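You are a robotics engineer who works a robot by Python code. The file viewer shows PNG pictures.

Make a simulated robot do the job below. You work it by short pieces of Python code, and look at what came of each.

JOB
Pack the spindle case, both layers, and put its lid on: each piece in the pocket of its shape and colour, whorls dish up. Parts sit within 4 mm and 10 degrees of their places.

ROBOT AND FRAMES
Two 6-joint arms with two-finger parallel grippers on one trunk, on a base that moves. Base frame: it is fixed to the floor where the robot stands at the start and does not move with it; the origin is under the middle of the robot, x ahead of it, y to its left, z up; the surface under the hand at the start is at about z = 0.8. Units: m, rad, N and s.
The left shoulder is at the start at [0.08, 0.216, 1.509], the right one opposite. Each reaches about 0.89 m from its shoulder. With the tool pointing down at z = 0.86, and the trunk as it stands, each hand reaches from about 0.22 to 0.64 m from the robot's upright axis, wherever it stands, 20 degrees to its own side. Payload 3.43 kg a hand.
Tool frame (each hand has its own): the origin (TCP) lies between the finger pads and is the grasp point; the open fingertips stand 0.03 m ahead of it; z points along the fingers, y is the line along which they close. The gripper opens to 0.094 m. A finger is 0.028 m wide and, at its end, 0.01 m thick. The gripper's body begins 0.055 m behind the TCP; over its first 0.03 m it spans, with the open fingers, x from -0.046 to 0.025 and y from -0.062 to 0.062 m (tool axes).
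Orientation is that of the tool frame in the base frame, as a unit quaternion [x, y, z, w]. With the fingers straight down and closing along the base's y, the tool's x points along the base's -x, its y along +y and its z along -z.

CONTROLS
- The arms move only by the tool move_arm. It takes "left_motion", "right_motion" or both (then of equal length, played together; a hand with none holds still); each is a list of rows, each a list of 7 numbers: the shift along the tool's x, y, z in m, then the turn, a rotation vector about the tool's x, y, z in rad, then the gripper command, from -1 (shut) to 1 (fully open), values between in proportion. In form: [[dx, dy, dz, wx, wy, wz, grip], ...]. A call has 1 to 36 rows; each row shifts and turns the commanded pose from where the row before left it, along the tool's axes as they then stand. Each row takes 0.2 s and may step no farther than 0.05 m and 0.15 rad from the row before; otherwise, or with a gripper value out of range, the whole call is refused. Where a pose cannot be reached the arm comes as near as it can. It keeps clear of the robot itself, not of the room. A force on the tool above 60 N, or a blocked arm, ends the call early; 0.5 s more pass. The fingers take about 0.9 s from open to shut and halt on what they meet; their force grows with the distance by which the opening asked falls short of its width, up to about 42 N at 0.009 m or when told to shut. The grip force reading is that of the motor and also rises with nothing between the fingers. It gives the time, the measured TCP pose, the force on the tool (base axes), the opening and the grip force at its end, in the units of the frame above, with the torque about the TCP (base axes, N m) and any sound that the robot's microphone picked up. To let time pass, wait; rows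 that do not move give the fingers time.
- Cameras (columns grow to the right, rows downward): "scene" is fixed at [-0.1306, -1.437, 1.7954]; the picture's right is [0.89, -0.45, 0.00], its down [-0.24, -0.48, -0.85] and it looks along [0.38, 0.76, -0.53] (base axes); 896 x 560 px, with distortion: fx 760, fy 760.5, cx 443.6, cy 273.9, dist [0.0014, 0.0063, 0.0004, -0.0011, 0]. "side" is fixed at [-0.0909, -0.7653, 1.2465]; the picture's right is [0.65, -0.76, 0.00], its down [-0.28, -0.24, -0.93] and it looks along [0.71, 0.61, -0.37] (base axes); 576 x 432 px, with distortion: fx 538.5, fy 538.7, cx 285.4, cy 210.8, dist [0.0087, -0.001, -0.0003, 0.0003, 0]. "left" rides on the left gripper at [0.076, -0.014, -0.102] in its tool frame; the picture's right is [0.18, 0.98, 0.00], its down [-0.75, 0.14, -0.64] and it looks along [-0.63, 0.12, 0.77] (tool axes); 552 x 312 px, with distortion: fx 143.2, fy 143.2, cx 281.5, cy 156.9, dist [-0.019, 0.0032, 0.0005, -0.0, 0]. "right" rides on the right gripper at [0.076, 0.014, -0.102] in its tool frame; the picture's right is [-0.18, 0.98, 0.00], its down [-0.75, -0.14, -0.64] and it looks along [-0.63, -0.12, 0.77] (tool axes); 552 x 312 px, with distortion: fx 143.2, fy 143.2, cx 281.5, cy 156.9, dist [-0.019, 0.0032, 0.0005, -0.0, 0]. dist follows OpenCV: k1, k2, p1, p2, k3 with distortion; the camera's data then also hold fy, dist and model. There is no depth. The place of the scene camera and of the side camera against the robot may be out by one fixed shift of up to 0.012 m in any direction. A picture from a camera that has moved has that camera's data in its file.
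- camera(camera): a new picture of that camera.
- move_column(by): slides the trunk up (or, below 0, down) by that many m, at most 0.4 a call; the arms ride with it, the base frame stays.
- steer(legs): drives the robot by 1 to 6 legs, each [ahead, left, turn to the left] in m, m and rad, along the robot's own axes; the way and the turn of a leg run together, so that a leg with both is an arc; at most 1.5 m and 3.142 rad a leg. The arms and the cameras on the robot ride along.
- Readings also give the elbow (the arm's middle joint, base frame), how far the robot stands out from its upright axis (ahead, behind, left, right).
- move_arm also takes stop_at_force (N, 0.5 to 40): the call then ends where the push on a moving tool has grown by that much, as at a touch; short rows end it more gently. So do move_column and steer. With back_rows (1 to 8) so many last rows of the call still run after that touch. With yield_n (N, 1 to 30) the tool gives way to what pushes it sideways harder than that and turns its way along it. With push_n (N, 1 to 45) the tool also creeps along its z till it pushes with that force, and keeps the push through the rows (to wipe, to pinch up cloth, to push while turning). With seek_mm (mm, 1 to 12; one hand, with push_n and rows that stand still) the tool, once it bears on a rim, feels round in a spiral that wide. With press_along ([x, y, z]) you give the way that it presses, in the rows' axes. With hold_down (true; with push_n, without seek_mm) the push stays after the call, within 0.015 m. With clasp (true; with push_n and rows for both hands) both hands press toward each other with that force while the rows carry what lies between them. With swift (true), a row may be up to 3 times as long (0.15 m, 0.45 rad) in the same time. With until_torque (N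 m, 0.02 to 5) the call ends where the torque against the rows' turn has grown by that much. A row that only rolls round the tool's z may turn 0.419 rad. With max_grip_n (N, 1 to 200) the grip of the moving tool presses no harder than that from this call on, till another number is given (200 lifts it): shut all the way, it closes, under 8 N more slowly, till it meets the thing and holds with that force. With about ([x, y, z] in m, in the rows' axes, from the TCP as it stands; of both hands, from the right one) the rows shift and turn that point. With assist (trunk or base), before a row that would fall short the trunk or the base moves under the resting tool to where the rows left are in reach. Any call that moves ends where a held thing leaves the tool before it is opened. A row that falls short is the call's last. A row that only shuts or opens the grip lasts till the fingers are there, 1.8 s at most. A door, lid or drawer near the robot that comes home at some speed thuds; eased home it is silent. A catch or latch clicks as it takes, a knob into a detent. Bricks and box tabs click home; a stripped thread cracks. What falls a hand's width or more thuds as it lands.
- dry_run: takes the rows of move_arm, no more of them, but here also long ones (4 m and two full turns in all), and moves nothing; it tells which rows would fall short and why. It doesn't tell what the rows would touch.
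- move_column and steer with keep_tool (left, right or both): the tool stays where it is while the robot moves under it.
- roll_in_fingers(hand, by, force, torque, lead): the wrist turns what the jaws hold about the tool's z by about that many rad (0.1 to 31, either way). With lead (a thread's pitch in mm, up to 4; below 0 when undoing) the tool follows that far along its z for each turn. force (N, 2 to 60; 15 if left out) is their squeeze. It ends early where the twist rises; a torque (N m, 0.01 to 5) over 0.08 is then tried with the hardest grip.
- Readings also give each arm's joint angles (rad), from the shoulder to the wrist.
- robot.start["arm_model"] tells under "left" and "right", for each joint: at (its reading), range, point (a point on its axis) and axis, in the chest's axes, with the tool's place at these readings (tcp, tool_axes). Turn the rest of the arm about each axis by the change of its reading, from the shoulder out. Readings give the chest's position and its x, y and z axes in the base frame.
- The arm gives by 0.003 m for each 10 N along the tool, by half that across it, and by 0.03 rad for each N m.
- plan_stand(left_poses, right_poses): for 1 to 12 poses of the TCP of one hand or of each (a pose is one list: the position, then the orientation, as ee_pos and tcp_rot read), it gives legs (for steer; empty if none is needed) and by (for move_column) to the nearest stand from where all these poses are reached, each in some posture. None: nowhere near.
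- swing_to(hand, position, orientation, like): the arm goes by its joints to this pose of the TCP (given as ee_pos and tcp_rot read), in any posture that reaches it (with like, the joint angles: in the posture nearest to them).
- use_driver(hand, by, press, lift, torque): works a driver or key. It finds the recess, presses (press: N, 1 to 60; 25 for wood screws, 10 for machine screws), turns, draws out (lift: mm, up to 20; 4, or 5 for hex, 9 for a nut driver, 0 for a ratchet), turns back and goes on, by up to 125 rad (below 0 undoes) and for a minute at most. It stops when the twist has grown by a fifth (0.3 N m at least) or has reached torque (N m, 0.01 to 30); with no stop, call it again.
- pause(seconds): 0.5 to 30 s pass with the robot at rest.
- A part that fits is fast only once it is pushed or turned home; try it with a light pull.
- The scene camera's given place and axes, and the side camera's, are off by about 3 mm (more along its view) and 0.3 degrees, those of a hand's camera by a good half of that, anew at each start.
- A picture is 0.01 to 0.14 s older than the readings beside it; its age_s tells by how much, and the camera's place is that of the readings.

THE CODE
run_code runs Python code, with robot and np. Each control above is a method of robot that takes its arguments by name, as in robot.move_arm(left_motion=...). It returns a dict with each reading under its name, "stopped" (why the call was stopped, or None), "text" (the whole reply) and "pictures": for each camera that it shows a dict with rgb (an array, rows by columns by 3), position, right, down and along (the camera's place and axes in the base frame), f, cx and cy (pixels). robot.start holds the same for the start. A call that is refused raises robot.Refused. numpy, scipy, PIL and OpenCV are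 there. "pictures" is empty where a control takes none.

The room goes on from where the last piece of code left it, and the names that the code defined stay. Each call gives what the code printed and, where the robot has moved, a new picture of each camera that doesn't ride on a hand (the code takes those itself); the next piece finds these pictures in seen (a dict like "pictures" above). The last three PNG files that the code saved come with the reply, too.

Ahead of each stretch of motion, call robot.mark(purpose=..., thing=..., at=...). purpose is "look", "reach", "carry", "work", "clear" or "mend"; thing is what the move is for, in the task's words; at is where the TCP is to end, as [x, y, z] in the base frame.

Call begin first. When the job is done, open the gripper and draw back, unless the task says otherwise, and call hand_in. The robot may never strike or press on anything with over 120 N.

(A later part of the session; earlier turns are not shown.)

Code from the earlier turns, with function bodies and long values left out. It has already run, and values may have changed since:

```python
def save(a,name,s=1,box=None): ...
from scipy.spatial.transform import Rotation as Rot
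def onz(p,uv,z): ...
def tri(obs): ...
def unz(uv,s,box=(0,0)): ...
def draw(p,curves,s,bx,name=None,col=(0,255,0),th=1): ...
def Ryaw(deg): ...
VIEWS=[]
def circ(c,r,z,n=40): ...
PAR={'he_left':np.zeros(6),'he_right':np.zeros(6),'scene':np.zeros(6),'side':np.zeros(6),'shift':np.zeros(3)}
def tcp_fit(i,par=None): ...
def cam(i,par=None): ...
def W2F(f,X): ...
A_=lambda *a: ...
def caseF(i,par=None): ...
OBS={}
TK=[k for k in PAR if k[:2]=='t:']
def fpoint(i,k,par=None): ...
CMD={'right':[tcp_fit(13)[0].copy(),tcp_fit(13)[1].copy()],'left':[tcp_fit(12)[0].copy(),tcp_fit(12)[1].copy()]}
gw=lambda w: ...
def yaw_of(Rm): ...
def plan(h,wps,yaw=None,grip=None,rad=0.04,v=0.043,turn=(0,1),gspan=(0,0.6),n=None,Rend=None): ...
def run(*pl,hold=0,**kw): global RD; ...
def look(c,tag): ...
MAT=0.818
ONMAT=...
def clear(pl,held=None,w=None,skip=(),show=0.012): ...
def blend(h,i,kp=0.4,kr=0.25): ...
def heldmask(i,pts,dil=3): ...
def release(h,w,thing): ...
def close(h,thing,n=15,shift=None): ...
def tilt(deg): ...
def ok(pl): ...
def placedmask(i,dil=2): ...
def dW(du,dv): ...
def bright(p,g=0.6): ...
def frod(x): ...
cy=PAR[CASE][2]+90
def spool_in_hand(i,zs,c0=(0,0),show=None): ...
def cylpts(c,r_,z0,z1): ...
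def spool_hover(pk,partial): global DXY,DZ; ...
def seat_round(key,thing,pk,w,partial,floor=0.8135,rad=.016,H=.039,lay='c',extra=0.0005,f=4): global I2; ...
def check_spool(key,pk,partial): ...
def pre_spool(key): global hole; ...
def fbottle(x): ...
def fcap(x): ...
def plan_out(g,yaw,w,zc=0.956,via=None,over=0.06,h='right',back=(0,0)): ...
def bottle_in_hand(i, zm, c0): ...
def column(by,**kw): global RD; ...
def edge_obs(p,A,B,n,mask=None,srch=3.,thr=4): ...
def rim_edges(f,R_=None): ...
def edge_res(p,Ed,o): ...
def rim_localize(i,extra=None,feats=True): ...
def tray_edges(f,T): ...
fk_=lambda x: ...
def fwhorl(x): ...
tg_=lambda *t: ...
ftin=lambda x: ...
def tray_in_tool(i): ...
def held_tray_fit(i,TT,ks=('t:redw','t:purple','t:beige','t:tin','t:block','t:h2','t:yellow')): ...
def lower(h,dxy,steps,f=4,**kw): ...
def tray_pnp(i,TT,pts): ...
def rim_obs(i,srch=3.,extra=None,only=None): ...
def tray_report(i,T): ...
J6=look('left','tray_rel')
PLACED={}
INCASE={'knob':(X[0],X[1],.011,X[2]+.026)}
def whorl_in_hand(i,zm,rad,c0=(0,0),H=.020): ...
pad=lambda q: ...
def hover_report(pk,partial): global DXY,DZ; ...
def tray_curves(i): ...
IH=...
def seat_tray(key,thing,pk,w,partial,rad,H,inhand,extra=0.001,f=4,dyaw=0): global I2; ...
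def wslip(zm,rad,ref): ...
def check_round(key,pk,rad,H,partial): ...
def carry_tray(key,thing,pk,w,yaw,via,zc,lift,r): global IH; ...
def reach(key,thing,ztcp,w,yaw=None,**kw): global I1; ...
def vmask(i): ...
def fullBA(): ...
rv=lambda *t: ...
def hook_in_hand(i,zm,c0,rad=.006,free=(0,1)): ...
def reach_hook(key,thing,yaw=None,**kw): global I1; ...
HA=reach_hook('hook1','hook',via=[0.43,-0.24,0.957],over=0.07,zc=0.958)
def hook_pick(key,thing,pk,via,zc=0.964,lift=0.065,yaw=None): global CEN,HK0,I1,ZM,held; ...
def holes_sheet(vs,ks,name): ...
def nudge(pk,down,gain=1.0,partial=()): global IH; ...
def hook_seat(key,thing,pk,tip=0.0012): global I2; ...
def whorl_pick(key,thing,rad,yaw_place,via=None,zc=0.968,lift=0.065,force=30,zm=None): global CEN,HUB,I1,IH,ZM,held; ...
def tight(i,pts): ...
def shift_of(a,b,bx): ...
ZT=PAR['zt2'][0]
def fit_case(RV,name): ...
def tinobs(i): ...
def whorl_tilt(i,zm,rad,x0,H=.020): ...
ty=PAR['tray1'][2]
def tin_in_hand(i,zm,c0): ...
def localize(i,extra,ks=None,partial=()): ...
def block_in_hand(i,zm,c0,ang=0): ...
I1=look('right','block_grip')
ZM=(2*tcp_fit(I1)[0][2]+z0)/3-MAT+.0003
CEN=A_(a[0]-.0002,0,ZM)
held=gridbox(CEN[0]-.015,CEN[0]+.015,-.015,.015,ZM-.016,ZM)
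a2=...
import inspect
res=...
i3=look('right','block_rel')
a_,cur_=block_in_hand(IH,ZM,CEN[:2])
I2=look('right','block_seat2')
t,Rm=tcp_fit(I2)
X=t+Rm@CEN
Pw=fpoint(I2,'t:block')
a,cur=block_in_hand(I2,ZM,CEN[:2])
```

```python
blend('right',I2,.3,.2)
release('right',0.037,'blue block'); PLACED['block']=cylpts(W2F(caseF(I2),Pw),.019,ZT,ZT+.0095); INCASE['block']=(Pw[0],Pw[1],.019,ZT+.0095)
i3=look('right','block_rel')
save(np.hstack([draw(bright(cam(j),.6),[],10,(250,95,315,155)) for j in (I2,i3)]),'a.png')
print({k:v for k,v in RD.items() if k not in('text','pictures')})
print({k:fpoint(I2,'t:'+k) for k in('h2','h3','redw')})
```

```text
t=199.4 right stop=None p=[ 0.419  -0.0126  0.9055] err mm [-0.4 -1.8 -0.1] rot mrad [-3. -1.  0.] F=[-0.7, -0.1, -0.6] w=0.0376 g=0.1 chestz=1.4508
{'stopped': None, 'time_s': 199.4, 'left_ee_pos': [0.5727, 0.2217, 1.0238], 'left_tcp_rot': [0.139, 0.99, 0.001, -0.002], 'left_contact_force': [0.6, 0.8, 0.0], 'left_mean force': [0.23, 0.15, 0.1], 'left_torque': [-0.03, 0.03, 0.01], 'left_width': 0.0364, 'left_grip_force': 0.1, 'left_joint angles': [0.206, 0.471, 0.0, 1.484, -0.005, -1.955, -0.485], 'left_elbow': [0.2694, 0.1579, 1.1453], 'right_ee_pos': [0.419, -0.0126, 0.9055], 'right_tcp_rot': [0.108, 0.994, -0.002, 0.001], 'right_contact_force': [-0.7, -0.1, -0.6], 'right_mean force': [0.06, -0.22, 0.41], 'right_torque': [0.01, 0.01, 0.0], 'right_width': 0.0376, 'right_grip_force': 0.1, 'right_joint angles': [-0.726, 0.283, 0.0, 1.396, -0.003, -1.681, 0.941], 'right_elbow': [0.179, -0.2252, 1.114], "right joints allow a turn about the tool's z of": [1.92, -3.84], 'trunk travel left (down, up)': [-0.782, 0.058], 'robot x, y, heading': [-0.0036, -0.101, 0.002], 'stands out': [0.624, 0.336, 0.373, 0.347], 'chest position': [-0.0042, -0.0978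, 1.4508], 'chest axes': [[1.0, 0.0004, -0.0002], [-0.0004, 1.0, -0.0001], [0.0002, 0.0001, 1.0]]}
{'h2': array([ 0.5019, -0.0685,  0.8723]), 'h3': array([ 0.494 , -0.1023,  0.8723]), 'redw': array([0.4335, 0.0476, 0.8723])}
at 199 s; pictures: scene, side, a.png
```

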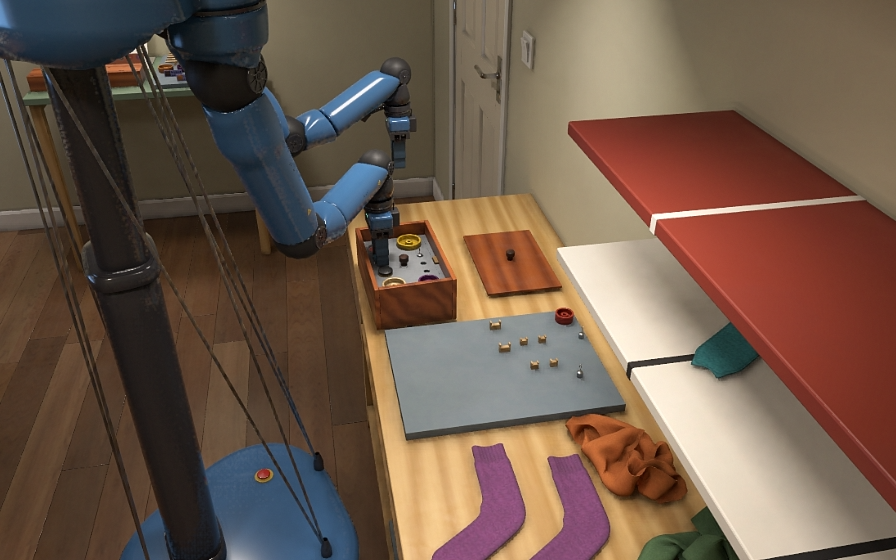

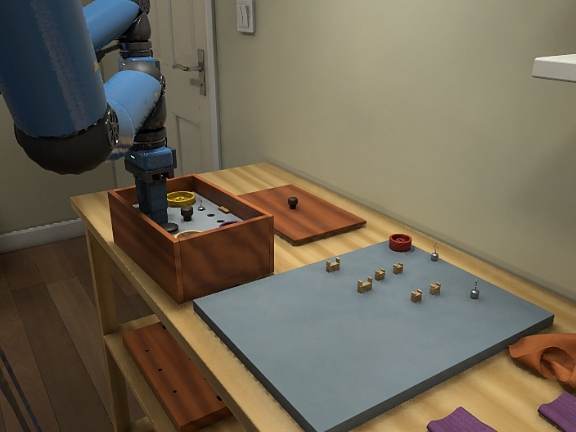

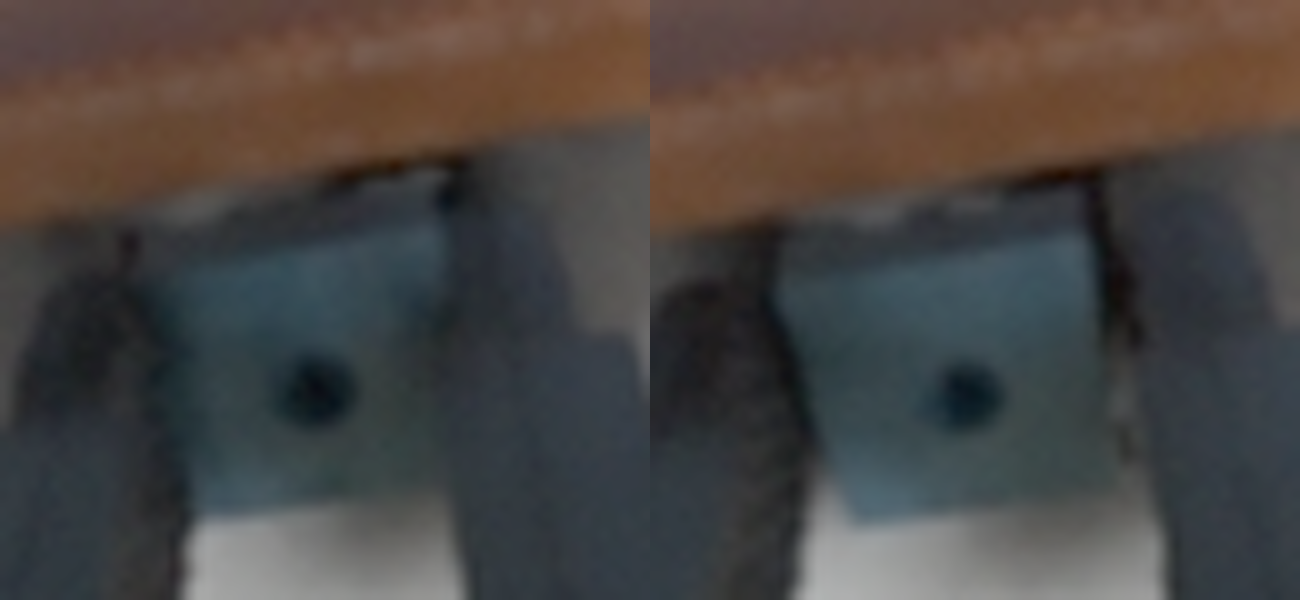

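```python
S=look('scene','plan_turn'); p=cam(S)
B=A_(*RD['robot x, y, heading'][:2])
cur=[circ(B,r_,z,60) for r_,z in((.25,.25),(.30,.25))]
n_=A_(np.cos(np.radians(-16)),np.sin(np.radians(-16))); v_=A_(-n_[1],n_[0])
cur+=[np.array([[*(n_*.345+v_*s),z] for s in np.linspace(-.8,.6,20)]) for z in(.8,.25,0)]
save(np.hstack([draw(bright(p,.7),q,3,(130,330,430,560)) for q in([],cur)]),'a.png')
def emu(th,chest,poses,verbose=False):
    c,s=np.cos(np.radians(-th)),np.sin(np.radians(-th)); Rz=np.array([[c,-s,0],[s,c,0],[0,0,1]]); B3=A_(*B,0)
    p0,R0=CMD['right']; rows=[]
    P=[(p0+[0,0,.06],R0)]+[(B3+Rz@(A_(*q[:3])-B3)+[0,0,RD['chest position'][2]-chest],Ryaw(q[3]-th)) for q in poses]
    for p1,R1 in P:
        rows.append([*map(float,R0.T@(p1-p0)),*map(float,Rot.from_matrix(R0.T@R1).as_rotvec()),0.]); p0,R0=p1,R1
    return robot.dry_run(right_motion=rows)['text']
for th,ch in((30,1.451),(30,1.43),(35,1.451),(35,1.44),(45,1.44)):
    print(th,ch,'hooks',emu(th,ch,[(.43,-.02,.965,ty),(.6312,-.5124,.92,cy),(.6312,-.5124,.853,cy),(.502,-.0685,.965,cy),(.502,-.0685,.90,cy),(.7082,-.409,.853,cy),(.494,-.10,.965,cy)])[:300])
    print(th,ch,'red',emu(th,ch,[(.43,-.02,.965,ty),(.7117,-.3396,.855,30),(.4335,.0476,.968,ty),(.4335,.0476,.905,ty)])[:300])
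    print(th,ch,'lid',emu(th,ch,[(.43,-.02,.965,ty),(.7425,-.06,.845,ty),(.7425,-.06,.97,ty),(.457,-.053,.98,ty),(.457,-.053,.94,ty)])[:300])
```

```text
30 1.451 hooks every row is in reach
30 1.451 red every row is in reach
30 1.451 lid right hand would fall short: row 3, 4 (row 3: the arm is stretched; short by 0.04 m and 0.0 rad; another posture of the arm reaches the last pose; with assist the robot looks for a place from which the rows are in reach)
30 1.43 hooks every row is in reach
30 1.43 red every row is in reach
30 1.43 lid right hand would fall short: row 3, 4, 5 (row 3: the arm is stretched; short by 0.029 m and 0.0 rad; another posture of the arm reaches the last pose; with assist the robot looks for a place from which the rows are in reach)
35 1.451 hooks every row is in reach
35 1.451 red every row is in reach
35 1.451 lid right hand would fall short: row 3 (row 3: the arm is stretched; short by 0.025 m and 0.0 rad; another posture of the arm reaches the last pose; with assist the robot looks for a place from which the rows are in reach)
35 1.44 hooks every row is in reach
35 1.44 red every row is in reach
35 1.44 lid right hand would fall short: row 3, 5 (row 3: the arm is stretched; short by 0.018 m and 0.0 rad; another posture of the arm reaches the last pose; with assist the robot looks for a place from which the rows are in reach)
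45 1.44 hooks every row is in reach
45 1.44 red every row is in reach
45 1.44 lid right hand would fall short: row 5 (row 5: joint 5 at its end (1 is at the shoulder); short by 0.071 m and 0.0 rad; another posture of the arm reaches the last pose; with assist the robot looks for a place from which the rows are in reach)
at 199 s; pictures: scene, side, a.png
```

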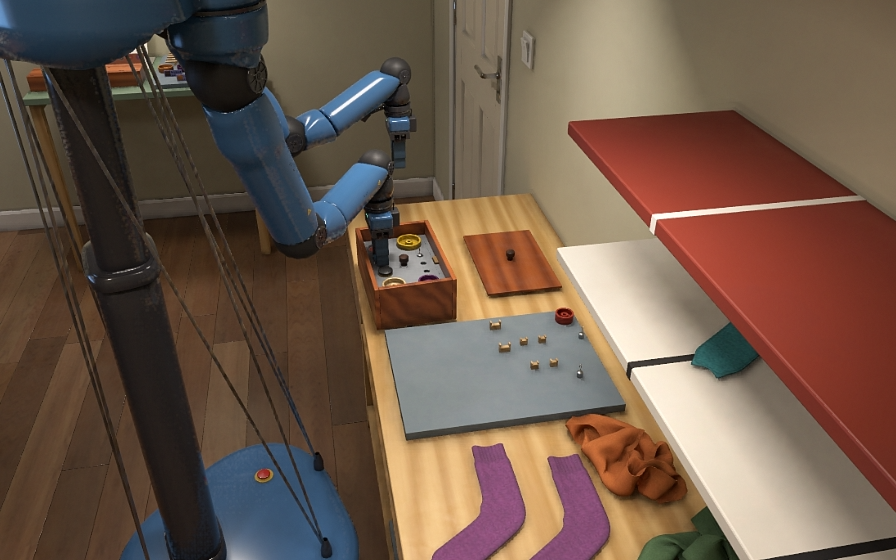

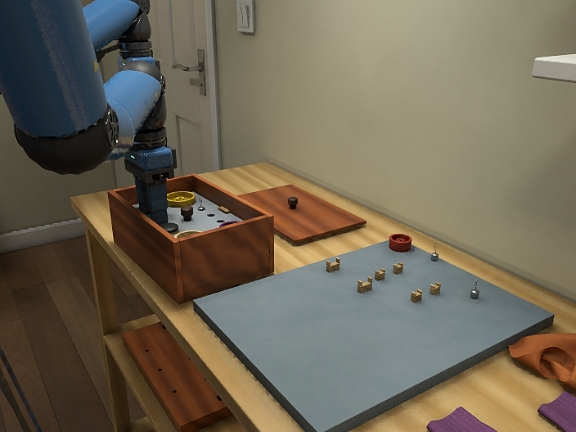

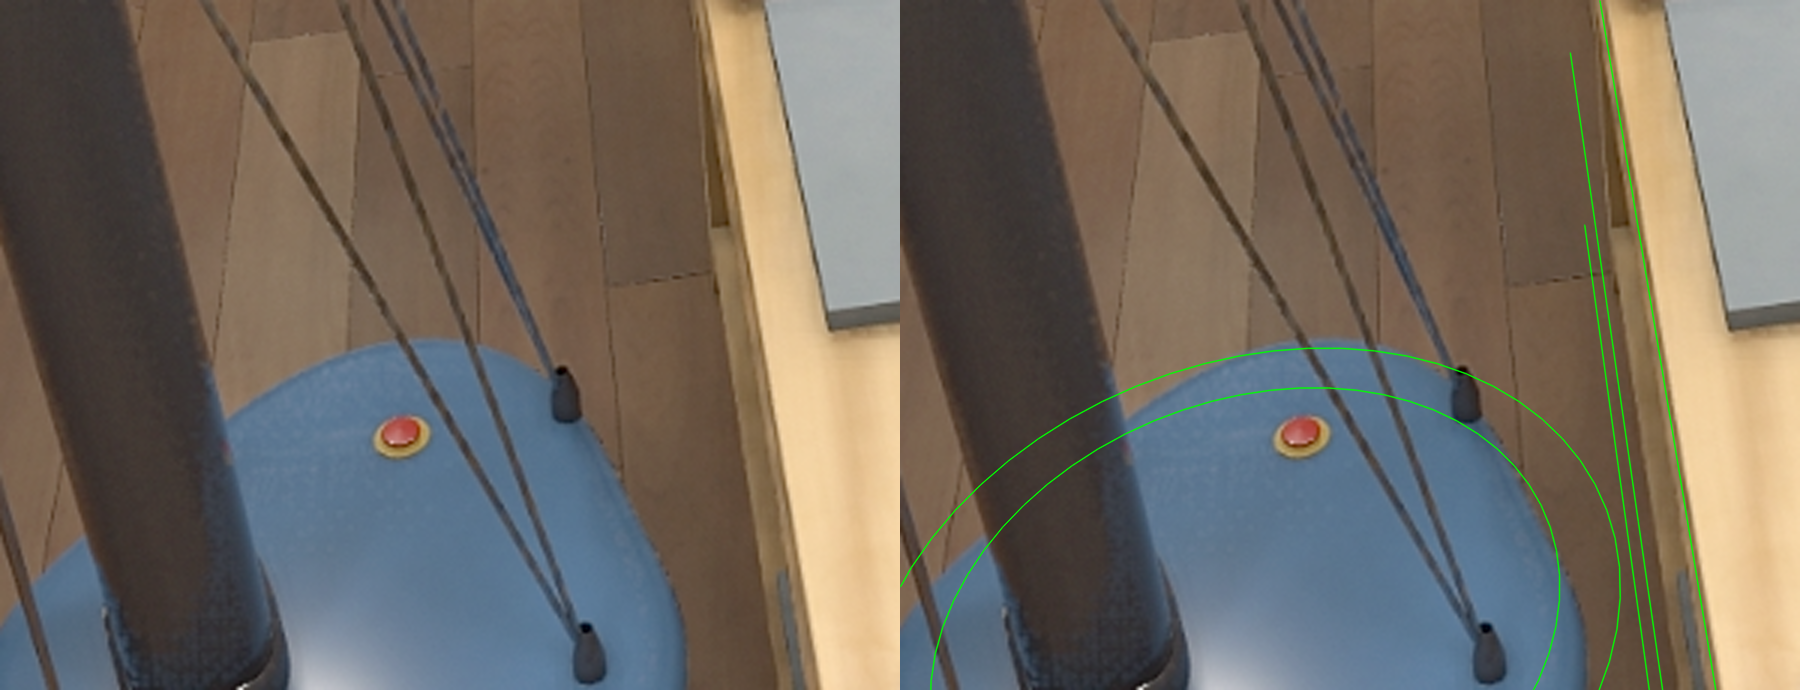

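```python
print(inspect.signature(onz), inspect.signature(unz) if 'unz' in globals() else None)
px=lambda x,y:A_(130+x/3,330+y/3)
for z in (.15,.2,.25,.3,.35):
    a_=onz(p,px(567,418),z); b_=onz(p,px(590,678),z)
    out=np.array([np.ravel(onz(p,px(*q),z))[:2]-B for q in [(230,415),(300,365),(380,342),(440,340),(500,352),(550,378),(600,440),(650,530),(675,590),(688,650),(686,688)]])
    print(z,np.ravel(a_)[:2]-B,np.ravel(b_)[:2]-B,[(int(np.degrees(np.arctan2(q[1],q[0]))),round(float(np.linalg.norm(q)),3)) for q in out])
S2=look('side','plan_turn'); p2=cam(S2)
# lower shelf front edge in side and scene pictures
save(draw(bright(p2,.7),[np.array([[*(n_*nn+v_*s),z] for s in np.linspace(-.3,.5,20)]) for nn,z in((.345,.8),)],3,(40,170,340,432)),'a.png')
save(draw(bright(p,.7),[],4,(330,180,430,560)),'b.png')
```

```text
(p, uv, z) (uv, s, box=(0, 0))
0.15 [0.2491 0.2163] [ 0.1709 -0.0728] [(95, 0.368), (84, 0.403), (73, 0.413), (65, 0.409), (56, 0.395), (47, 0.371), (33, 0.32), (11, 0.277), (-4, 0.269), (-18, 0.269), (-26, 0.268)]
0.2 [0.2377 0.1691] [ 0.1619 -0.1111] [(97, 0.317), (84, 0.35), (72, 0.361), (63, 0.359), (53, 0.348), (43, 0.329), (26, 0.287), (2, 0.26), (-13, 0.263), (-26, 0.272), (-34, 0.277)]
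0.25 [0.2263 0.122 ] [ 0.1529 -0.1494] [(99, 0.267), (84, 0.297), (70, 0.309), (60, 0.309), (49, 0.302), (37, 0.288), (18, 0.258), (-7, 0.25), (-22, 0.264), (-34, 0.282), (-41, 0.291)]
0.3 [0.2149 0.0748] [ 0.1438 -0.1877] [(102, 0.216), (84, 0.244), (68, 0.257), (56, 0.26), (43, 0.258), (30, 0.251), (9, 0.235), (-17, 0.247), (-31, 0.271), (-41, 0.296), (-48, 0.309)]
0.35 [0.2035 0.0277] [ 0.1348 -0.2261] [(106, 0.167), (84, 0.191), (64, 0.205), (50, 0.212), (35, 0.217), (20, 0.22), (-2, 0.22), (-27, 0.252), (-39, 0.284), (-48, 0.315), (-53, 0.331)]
at 199 s; pictures: a.png, b.png
```

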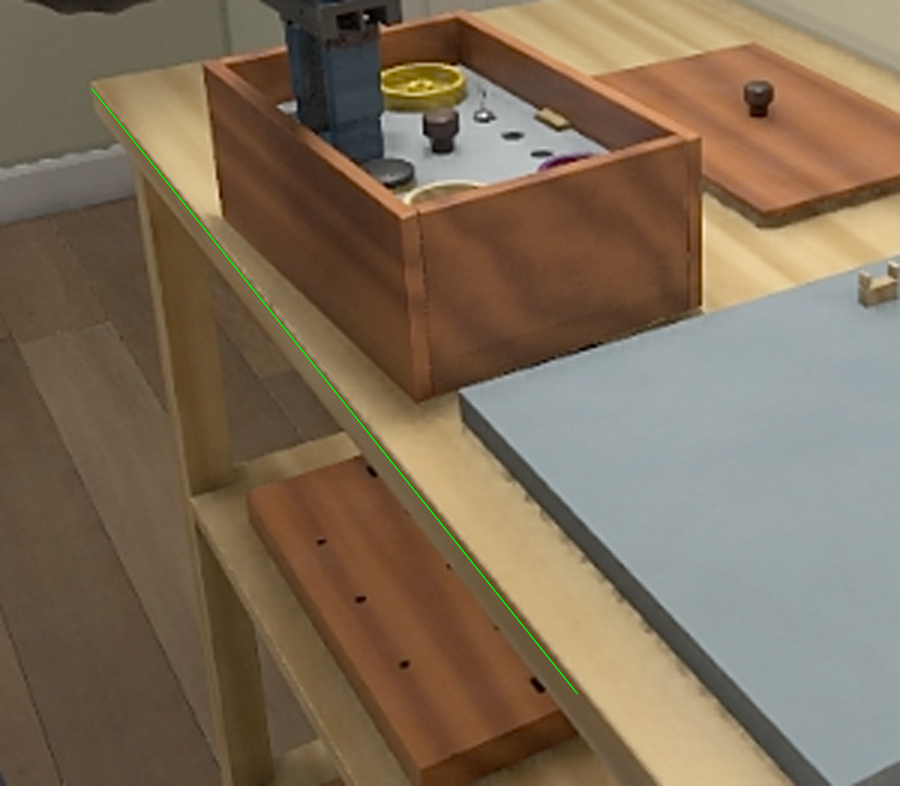

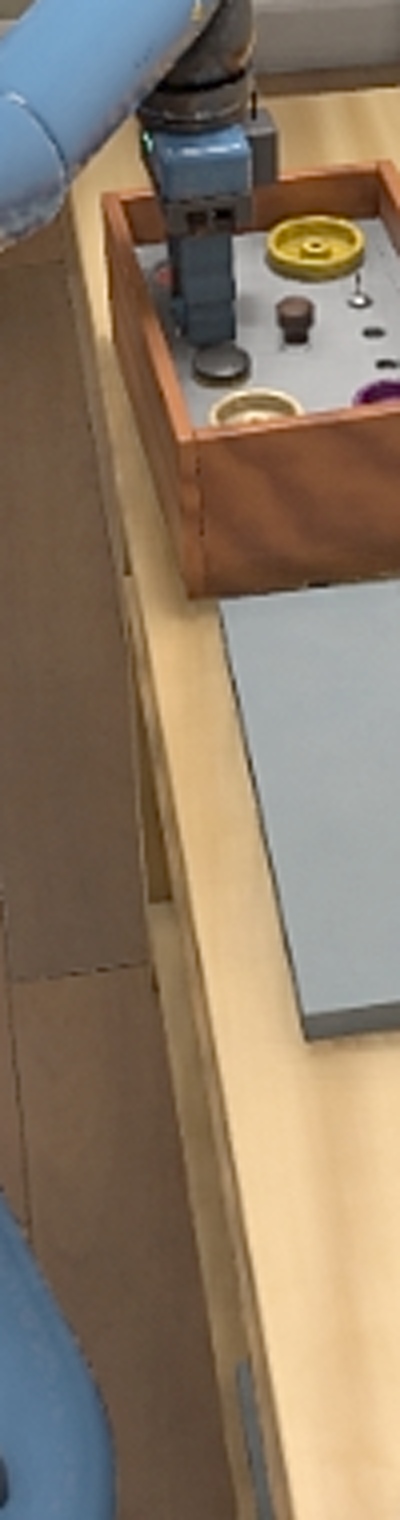

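```python
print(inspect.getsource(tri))
sp=lambda x,y:A_(40+x/3,170+y/3); sc=lambda x,y:A_(330+x/4,180+y/4)
X=tri([p2,p],[sp(195,497),sc(126,572)]) if len(inspect.signature(tri).parameters)==2 else tri((p2,sp(195,497)),(p,sc(126,572)))
print(X)
for z in(.1,.15,.2,.25,.3):
    q=[np.ravel(onz(p,sc(*a),z)) for a in((148,903),(157,965),(235,1500))]; print(z,[(round(float(a[:2]@n_),3),round(float(a[:2]@v_),3)) for a in q])
for z in(.4,.45,.5,.55):
    q=[np.ravel(onz(p2,sp(*a),z)) for a in((195,497),(370,786))]; print(z,[(round(float(a[:2]@n_),3),round(float(a[:2]@v_),3)) for a in q])
print([ (k,VIEWS[k]['cam'],VIEWS[k].get('tag')) for k in range(len(VIEWS)) if VIEWS[k]['cam'] in('scene',)])
```

```text
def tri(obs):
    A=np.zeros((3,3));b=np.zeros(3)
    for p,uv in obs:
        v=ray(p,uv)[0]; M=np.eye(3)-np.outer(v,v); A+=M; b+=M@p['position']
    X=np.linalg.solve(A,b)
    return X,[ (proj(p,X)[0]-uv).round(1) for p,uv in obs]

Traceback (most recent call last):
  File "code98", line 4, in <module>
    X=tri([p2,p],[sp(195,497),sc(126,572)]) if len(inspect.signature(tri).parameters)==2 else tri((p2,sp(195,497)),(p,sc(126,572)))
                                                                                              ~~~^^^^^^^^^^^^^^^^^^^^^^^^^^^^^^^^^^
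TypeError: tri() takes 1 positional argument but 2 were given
at 199 s; pictures: none, as the robot has not moved
```

```python
X,e=tri([(p2,sp(195,497)),(p,sc(126,572))]); print(X,e,X[:2]@n_,X[:2]@v_)
for z in(.1,.15,.2,.25,.3):
    q=[np.ravel(onz(p,sc(*a),z)) for a in((148,903),(157,965),(235,1500))]; print(z,[(round(float(a[:2]@n_),3),round(float(a[:2]@v_),3)) for a in q])
for z in(.4,.45,.5,.55):
    q=[np.ravel(onz(p2,sp(*a),z)) for a in((195,497),(370,786))]; print(z,[(round(float(a[:2]@n_),3),round(float(a[:2]@v_),3)) for a in q])
print(robot.plan_stand(right_poses=[[*q[:3],*Rot.from_matrix(Ryaw(q[3])).as_quat()] for q in [(.6312,-.5124,.853,cy),(.502,-.0685,.96,cy),(.7082,-.409,.853,cy),(.7117,-.3396,.855,30),(.4335,.0476,.965,ty)]])['text'])
```

```text
[0.4918 0.3611 0.4242] [array([-0.6, -0.9]), array([0.3, 0.8])] 0.3732525969310488 0.4826508360225322
0.1 [(0.37, 0.476), (0.37, 0.402), (0.367, -0.11)]
0.15 [(0.367, 0.42), (0.367, 0.348), (0.364, -0.148)]
0.2 [(0.364, 0.364), (0.364, 0.295), (0.361, -0.187)]
0.25 [(0.361, 0.308), (0.361, 0.241), (0.358, -0.225)]
0.3 [(0.358, 0.252), (0.358, 0.187), (0.356, -0.264)]
0.4 [(0.381, 0.515), (0.385, 0.107)]
0.45 [(0.365, 0.439), (0.369, 0.056)]
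0.5 [(0.35, 0.364), (0.353, 0.005)]
0.55 [(0.335, 0.289), (0.338, -0.046)]
legs: None
by: None
at 199 s; pictures: scene, side
```

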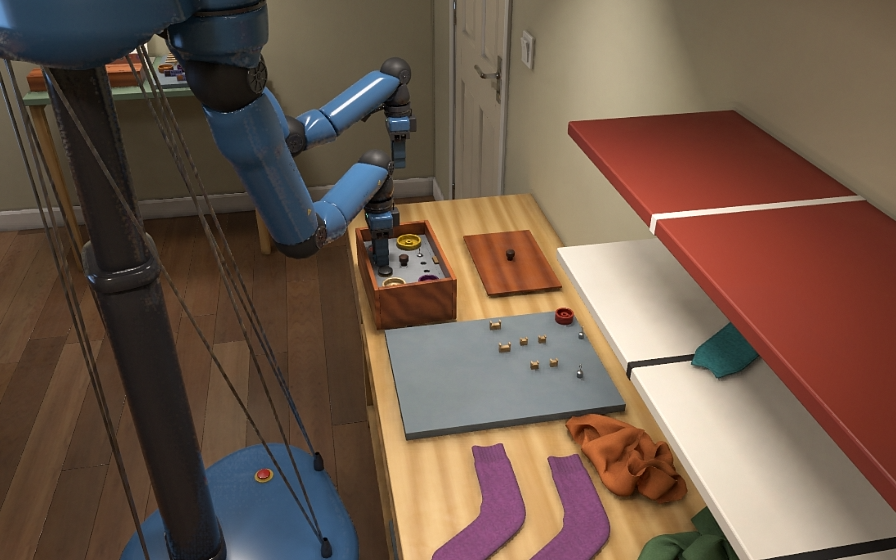

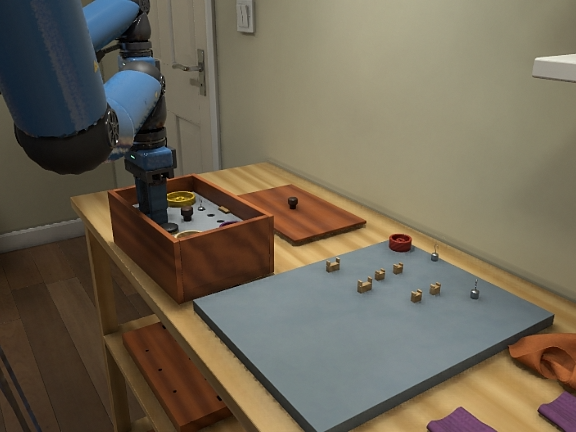

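```python
sv=[(k,VIEWS[k].get('tag')) for k in range(len(VIEWS)) if VIEWS[k]['cam']=='scene']; print(sv)
def redc(i):
    im=VIEWS[i]['rgb'].astype(float); m=(im[...,0]>1.7*im[...,1])&(im[...,0]>120); m[:400]=0; m[:,330:]=0; m[:,:200]=0
    y,x=np.nonzero(m); return A_(x.mean(),y.mean()),m.sum()
c0,n0=redc(sv[0][0]); c1,n1=redc(S); print(c0,n0,c1,n1, robot.start['robot x, y, heading'],robot.start['stands out'])
q0=dict(cam(sv[0][0])); q1=dict(cam(S)); d=A_(*RD['robot x, y, heading'][:2],0)-A_(*robot.start['robot x, y, heading'][:2],0)
q1['position']=q1['position']-d
print(tri([(q0,c0),(q1,c1)]))
save(np.hstack([draw(bright(cam(j),.6),[],3,(130,380,400,560)) for j in(sv[0][0],S)]),'a.png')
```

```text
[(0, 'start'), (7, 'low'), (11, 'stand1'), (14, 'now'), (65, 'lower_done'), (97, 'beige_stop'), (119, 'plan_turn')]
[254.6582 448.5063] 79 [263.1375 473.1125] 80 [-0.0015, 0.0034, 0.001] [0.593, 0.332, 0.307, 0.484]
(array([0.0979, 0.2518, 0.1772]), [array([-0.3,  0.1]), array([ 0.3, -0.1])])
at 199 s; pictures: a.png
```

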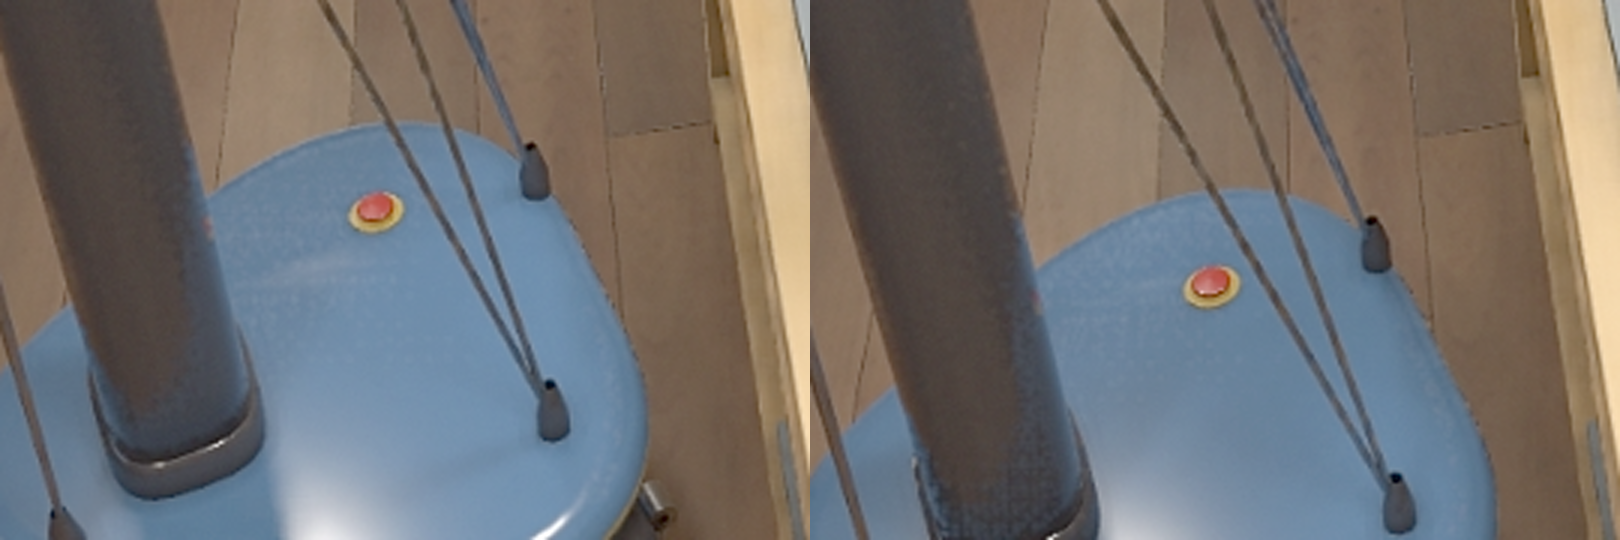

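```python
p0=CMD['right'][0]; mid=A_(.575,-.36,.962)
pr=plan('right',[A_(p0[0],p0[1],.962),mid],yaw=cy,grip=gw(.026),rad=[0.02],turn=(0.15,0.95),gspan=(0.25,0.6)); clear(pr,show=0.008)
if ok(pr):
    robot.mark(purpose='reach',thing='second hook',at=[.632,-.508,.8535]); run(pr)
    i4=look('right','on_way')
    RD=robot.steer(legs=[[-0.005,0.0,0.524]],keep_tool='right')
    print({k:RD[k] for k in('stopped','time_s','right_ee_pos','right_tcp_rot','left_ee_pos','left_tcp_rot','robot x, y, heading','chest position','chest axes','stands out','right_joint angles','right_elbow')}); print([ (k,RD[k]) for k in RD if 'sound' in k or 'hear' in k])
```

```text
rows 20 clearance mm: {'hand-insert': (4.7, 0), 'hand-block': (-0.7, 0)}
t=203.6 right stop=None p=[ 0.5735 -0.3621  0.9623] err mm [-1.5 -2.1  0.3] rot mrad [4. 1. 0.] F=[-0.2, 0.3, -0.5] w=0.0266 g=0.1 chestz=1.4508
{'stopped': None, 'time_s': 208.4, 'right_ee_pos': [0.5745, -0.3571, 0.9615], 'right_tcp_rot': [-0.629, 0.777, 0.001, 0.0], 'left_ee_pos': [0.3244, 0.4672, 1.0246], 'left_tcp_rot': [-0.127, 0.992, 0.002, 0.0], 'robot x, y, heading': [-0.0074, -0.1043, 0.533], 'chest position': [-0.0086, -0.1008, 1.4496], 'chest axes': [[0.8618, 0.5073, 0.0002], [-0.5073, 0.8618, 0.0], [-0.0001, -0.0001, 1.0]], 'stands out': [0.623, 0.373, 0.373, 0.589], 'right_joint angles': [0.801, 0.201, 0.0, 1.689, 0.002, -1.892, -1.632], 'right_elbow': [0.2723, -0.2714, 1.1011]}
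[]
at 208 s; pictures: scene, side
```

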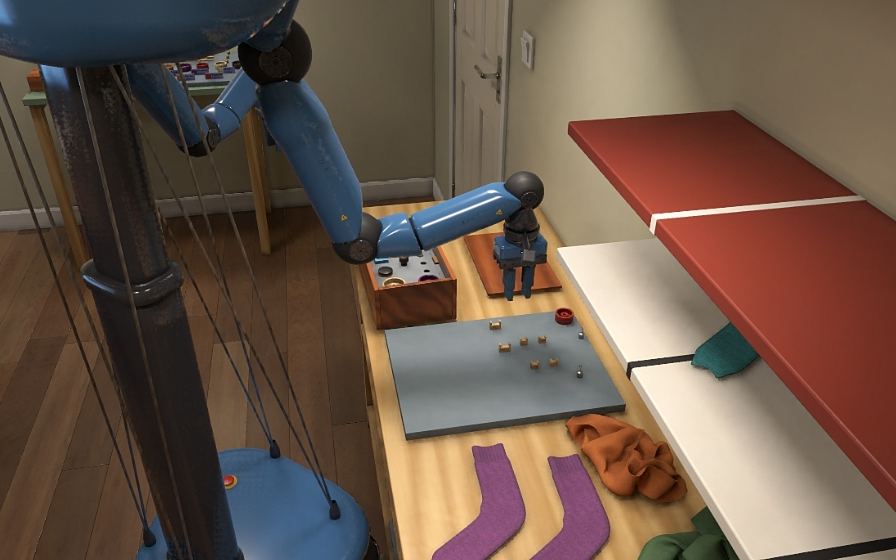

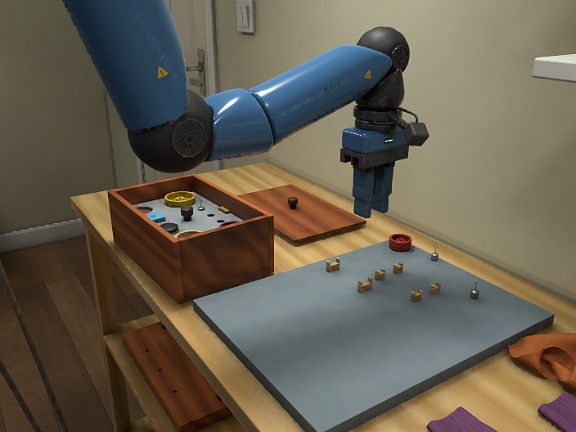

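```python
i5=look('right','after_turn'); t,Rm=tcp_fit(i5); print(t,yaw_of(Rm),tilt(Rm))
CMD['right']=[t.copy(),Ryaw(0.5*(yaw_of(Rm)+cy))]
CMD['left']=[A_(*RD['left_ee_pos']),Rot.from_quat(RD['left_tcp_rot']).as_matrix()]
save(draw(bright(cam(i5),.8),[circ(ONMAT[k][:2],ONMAT[k][2],z) for k in('hook2','hook3','redw') for z in(MAT,MAT+.011 if 'hook' in k else MAT+.02)],3,(100,40,500,312)),'b.png')
def reach_hook2(key,thing,pr_fn):
    global I1,HA
    g=A_(*ONMAT[key][:2],0.8535)-Ryaw(cy)@A_(.004,0,0); pr=pr_fn(g); clear(pr,show=0.02)
    if not ok(pr): return None
    robot.mark(purpose='reach',thing=thing,at=g.round(4).tolist()); run(pr); I1=look('right',key+'_pre'); blend('right',I1,.4,.3)
    t,Rm=tcp_fit(I1); c=Rm.T@(A_(*ONMAT[key][:2],MAT)-t); print('expected',c,'yaw',yaw_of(Rm),tilt(Rm)); HA,cur=hook_in_hand(I1,t[2]-MAT,c[:2])
    save(np.hstack([draw(bright(cam(I1),.8),q,9,(255,100,305,150)) for q in ([],cur)]),'a.png'); return HA
reach_hook2('hook2','second hook',lambda g:plan('right',[g+[0,0,.07],g],yaw=cy,rad=0.035))
```

```text
[ 0.5751 -0.3567  0.9615] 78.06626026089313 [[[-0.2207 -0.9752  0.0167]
  [-0.9753  0.2208 -0.0008]
  [-0.0029 -0.0164 -0.9999]]

 [[-0.2208 -0.9753 -0.0035]
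  [-0.9753  0.2208 -0.0038]
  [ 0.0045  0.0026 -1.    ]]

 [[-0.2208 -0.9753 -0.    ]
  [-0.9753  0.2208 -0.    ]
  [ 0.      0.     -1.    ]]]
rows 9 clearance mm: {'hand-hook2': (7.0, 7)}
t=210.5 right stop=None p=[ 0.6338 -0.5101  0.8556] err mm [ 1.7 -1.6  2.1] rot mrad [ 4. -2.  3.] F=[-0.7, 0.4, 0.7] w=0.0266 g=0.0 chestz=1.4504
expected [0.0037 0.0015 0.0379] yaw 77.5059751939213 [[[-0.2207 -0.9752  0.0166]
  [-0.9753  0.2208 -0.0008]
  [-0.0029 -0.0164 -0.9999]]

 [[-0.2208 -0.9753 -0.0037]
  [-0.9753  0.2208 -0.0038]
  [ 0.0045  0.0028 -1.    ]]

 [[-0.2208 -0.9753 -0.    ]
  [-0.9753  0.2208 -0.    ]
  [ 0.      0.     -1.    ]]]
hook [4.5 0.6 6. ] 0.025
at 210 s; pictures: scene, side, b.png, a.png
```

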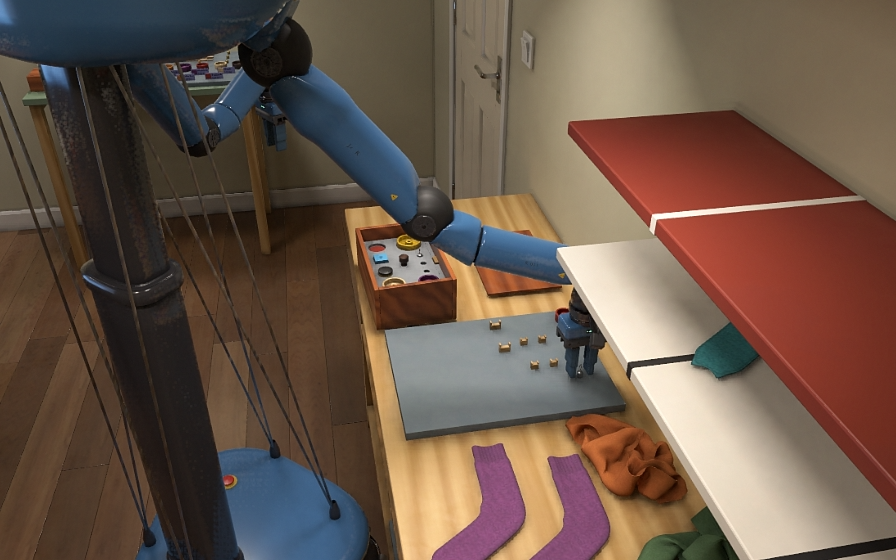

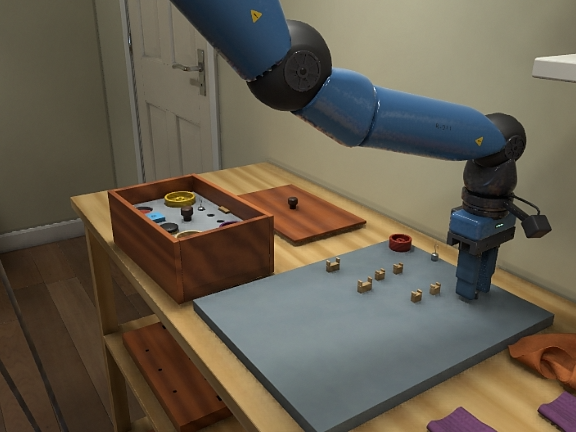

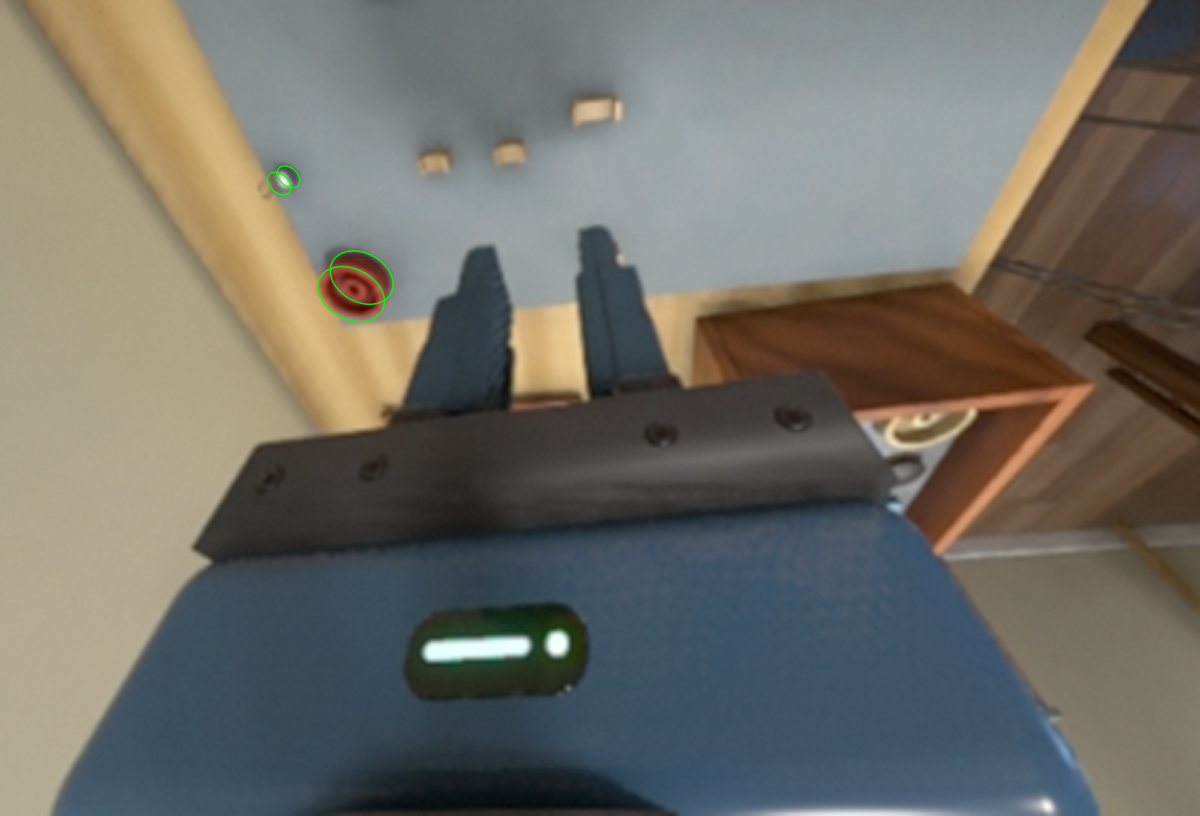

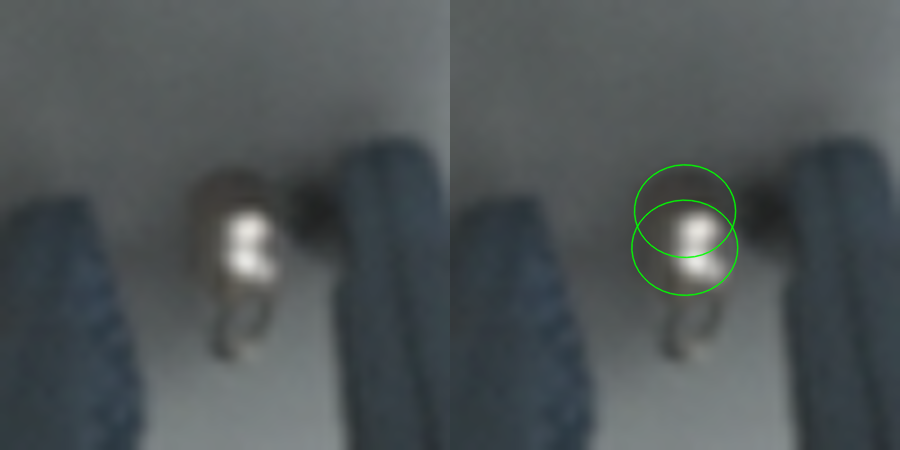

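```python
def hook_pick2(key,thing,pk,via,zc=0.962,lift=0.065):
    global I1,ZM,CEN,held,HK0
    t,Rm=tcp_fit(I1); Xh=t+Rm@A_(*HA[:2],t[2]-MAT); dz=0.0352-(t[2]-MAT)
    r=close('right',thing,15,A_(0,0,dz)+Rm@A_(0,HA[1],0) if (abs(dz)>0.0008 or abs(HA[1])>.0015) else None); I1=look('right',key+'_grip'); blend('right',I1,.4,.15)
    t,Rm=tcp_fit(I1); ZM=t[2]-MAT; c=Rm.T@(Xh-t); print('expected',c); a,cur=hook_in_hand(I1,ZM,(c[0],0),free=(0,))
    CEN=A_(c[0]+np.clip(a[0]-c[0],-.0008,.0008)/2,0,ZM); held=cylpts(CEN,.006,ZM-.028,ZM); HK0=a
    HP=draw(bright(cam(I1),.8),cur,9,(255,100,305,150))
    if not carry_tray(key,thing,pk,.012,cy,via,zc,lift,r): save(HP,'a.png'); return False
    hover_report(pk,[]); a,cur=hook_in_hand(IH,ZM,CEN[:2],free=(0,)); print('CEN',CEN)
    save(np.hstack([HP,draw(bright(cam(IH),.8),[],9,(255,100,305,150)),draw(bright(cam(IH),.8),tray_curves(IH)+cur[:1],9,(255,100,305,150))]),'a.png'); return True
HA=A_(.0042,.0008,.006)
print(J6, fpoint(J6,'t:h2'))
print(hook_pick2('hook2','second hook','h2',(0.575,-0.31,0.958)))
```

```text
76 [ 0.5019 -0.0685  0.8723]
t=212.5 right stop=None p=[ 0.6327 -0.5078  0.8514] err mm [ 0.9  0.8 -0.3] rot mrad [ 4.  4. -1.] F=[-0.3, 0.7, 1.1] w=0.0109 g=15.0 chestz=1.4504
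expected [ 0.0055 -0.0004  0.0336]
hook [6. 0. 6.] 0.012
rows 17 clearance mm: {'hand-rib': (8.9, 16), 'hand-insert': (9.6, 16), 'hand-hook1': (10.1, 15), 'held-insert': (6.0, 16)}
t=216.3 right stop=None p=[ 0.5001 -0.0634  0.9107] err mm [-3.  -0.5 -1.2] rot mrad [5. 4. 0.] F=[-0.5, -0.5, -0.2] w=0.0108 g=14.8 chestz=1.4504
125 t:h3 d [-1.2 -0.4] size [7.1 6.5] rms 0.019 fr 1.00
view 125 right n 1 rms px 0.00 []
corr mm [ 1.2  0.4  0.   0.  -0.   0. ] tcp [ 0.5011 -0.0629  0.9109]
to go [0.0021 0.0004] down 0.011413048033907858
hook [5.6 0.  6. ] 0.014
CEN [0.0058 0.     0.0336]
True
at 216 s; pictures: scene, side, a.png
```

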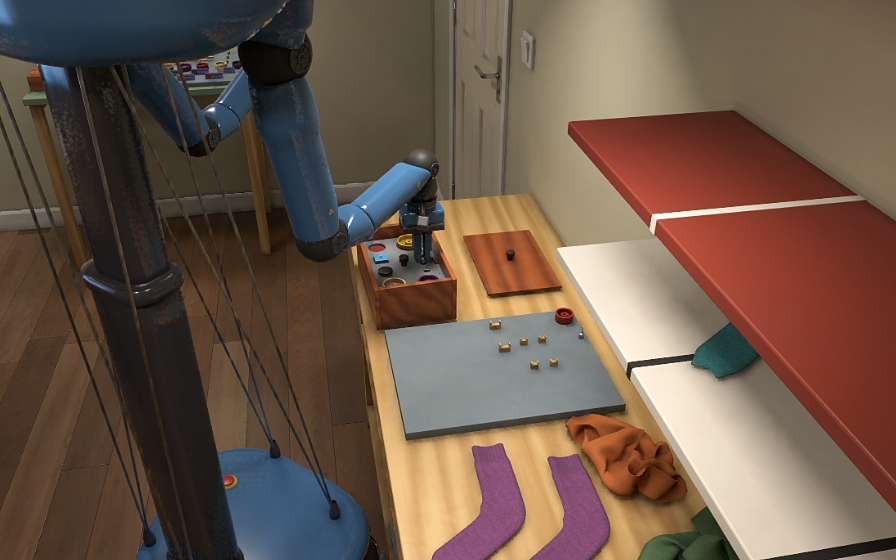

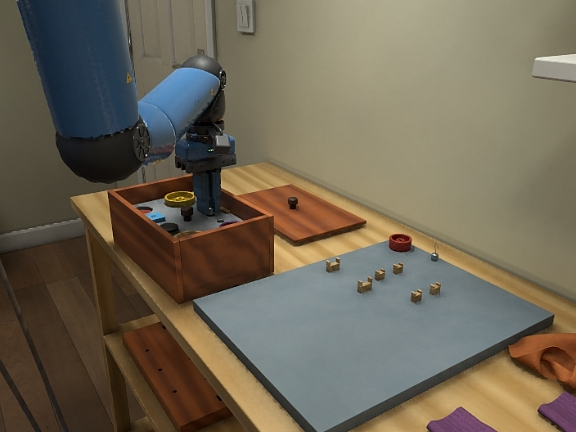

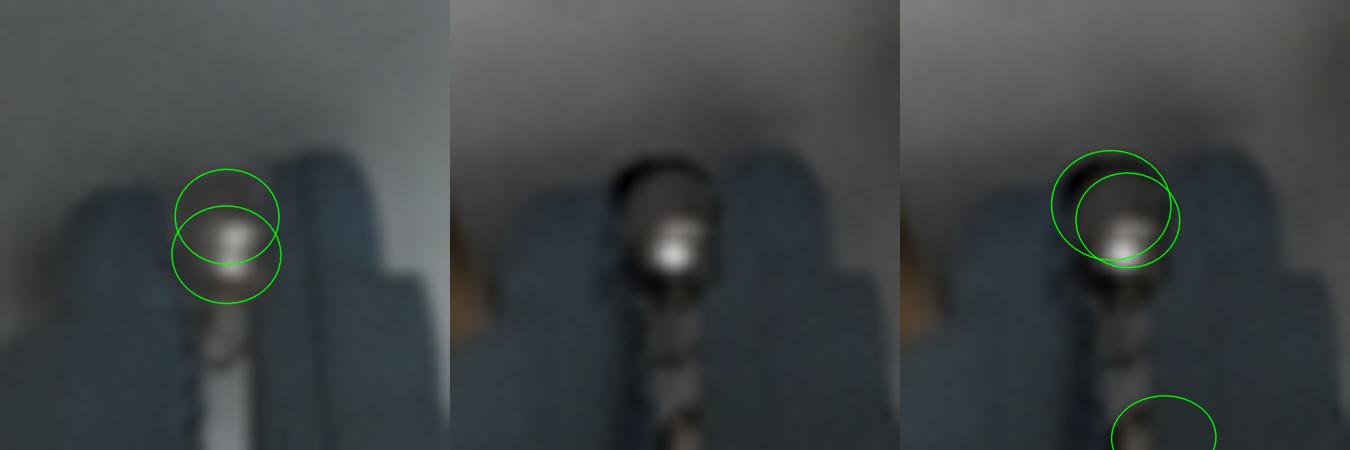

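```python
nudge('h2',0.0022)
a,cur=hook_in_hand(IH,ZM,CEN[:2],free=(0,))
save(np.hstack([draw(bright(cam(IH),.7),[],9,(255,100,305,150)),draw(bright(cam(IH),.7),tray_curves(IH)+cur[:1],9,(255,100,305,150))]),'a.png')
save(draw(bright(cam(IH),.7),tray_curves(IH),3,(120,20,460,220)),'b.png')
```

```text
t=217.0 right stop=None p=[ 0.5035 -0.0639  0.9091] err mm [-0.8 -0.8 -0.3] rot mrad [ 4.  3. -0.] F=[0.5, -0.6, -0.6] w=0.0108 g=14.5 chestz=1.4504
126 t:h3 d [-0. -1.] size [7.1 6.5] rms 0.019 fr 1.00
view 126 right n 1 rms px 0.00 []
corr mm [ 0.  1.  0.  0.  0. -0.] tcp [ 0.5036 -0.0626  0.9096]
to go [-0.0003 -0.0005] down 0.010114812358449243
hook [5.4 0.  6. ] 0.011
at 217 s; pictures: scene, side, a.png, b.png
```

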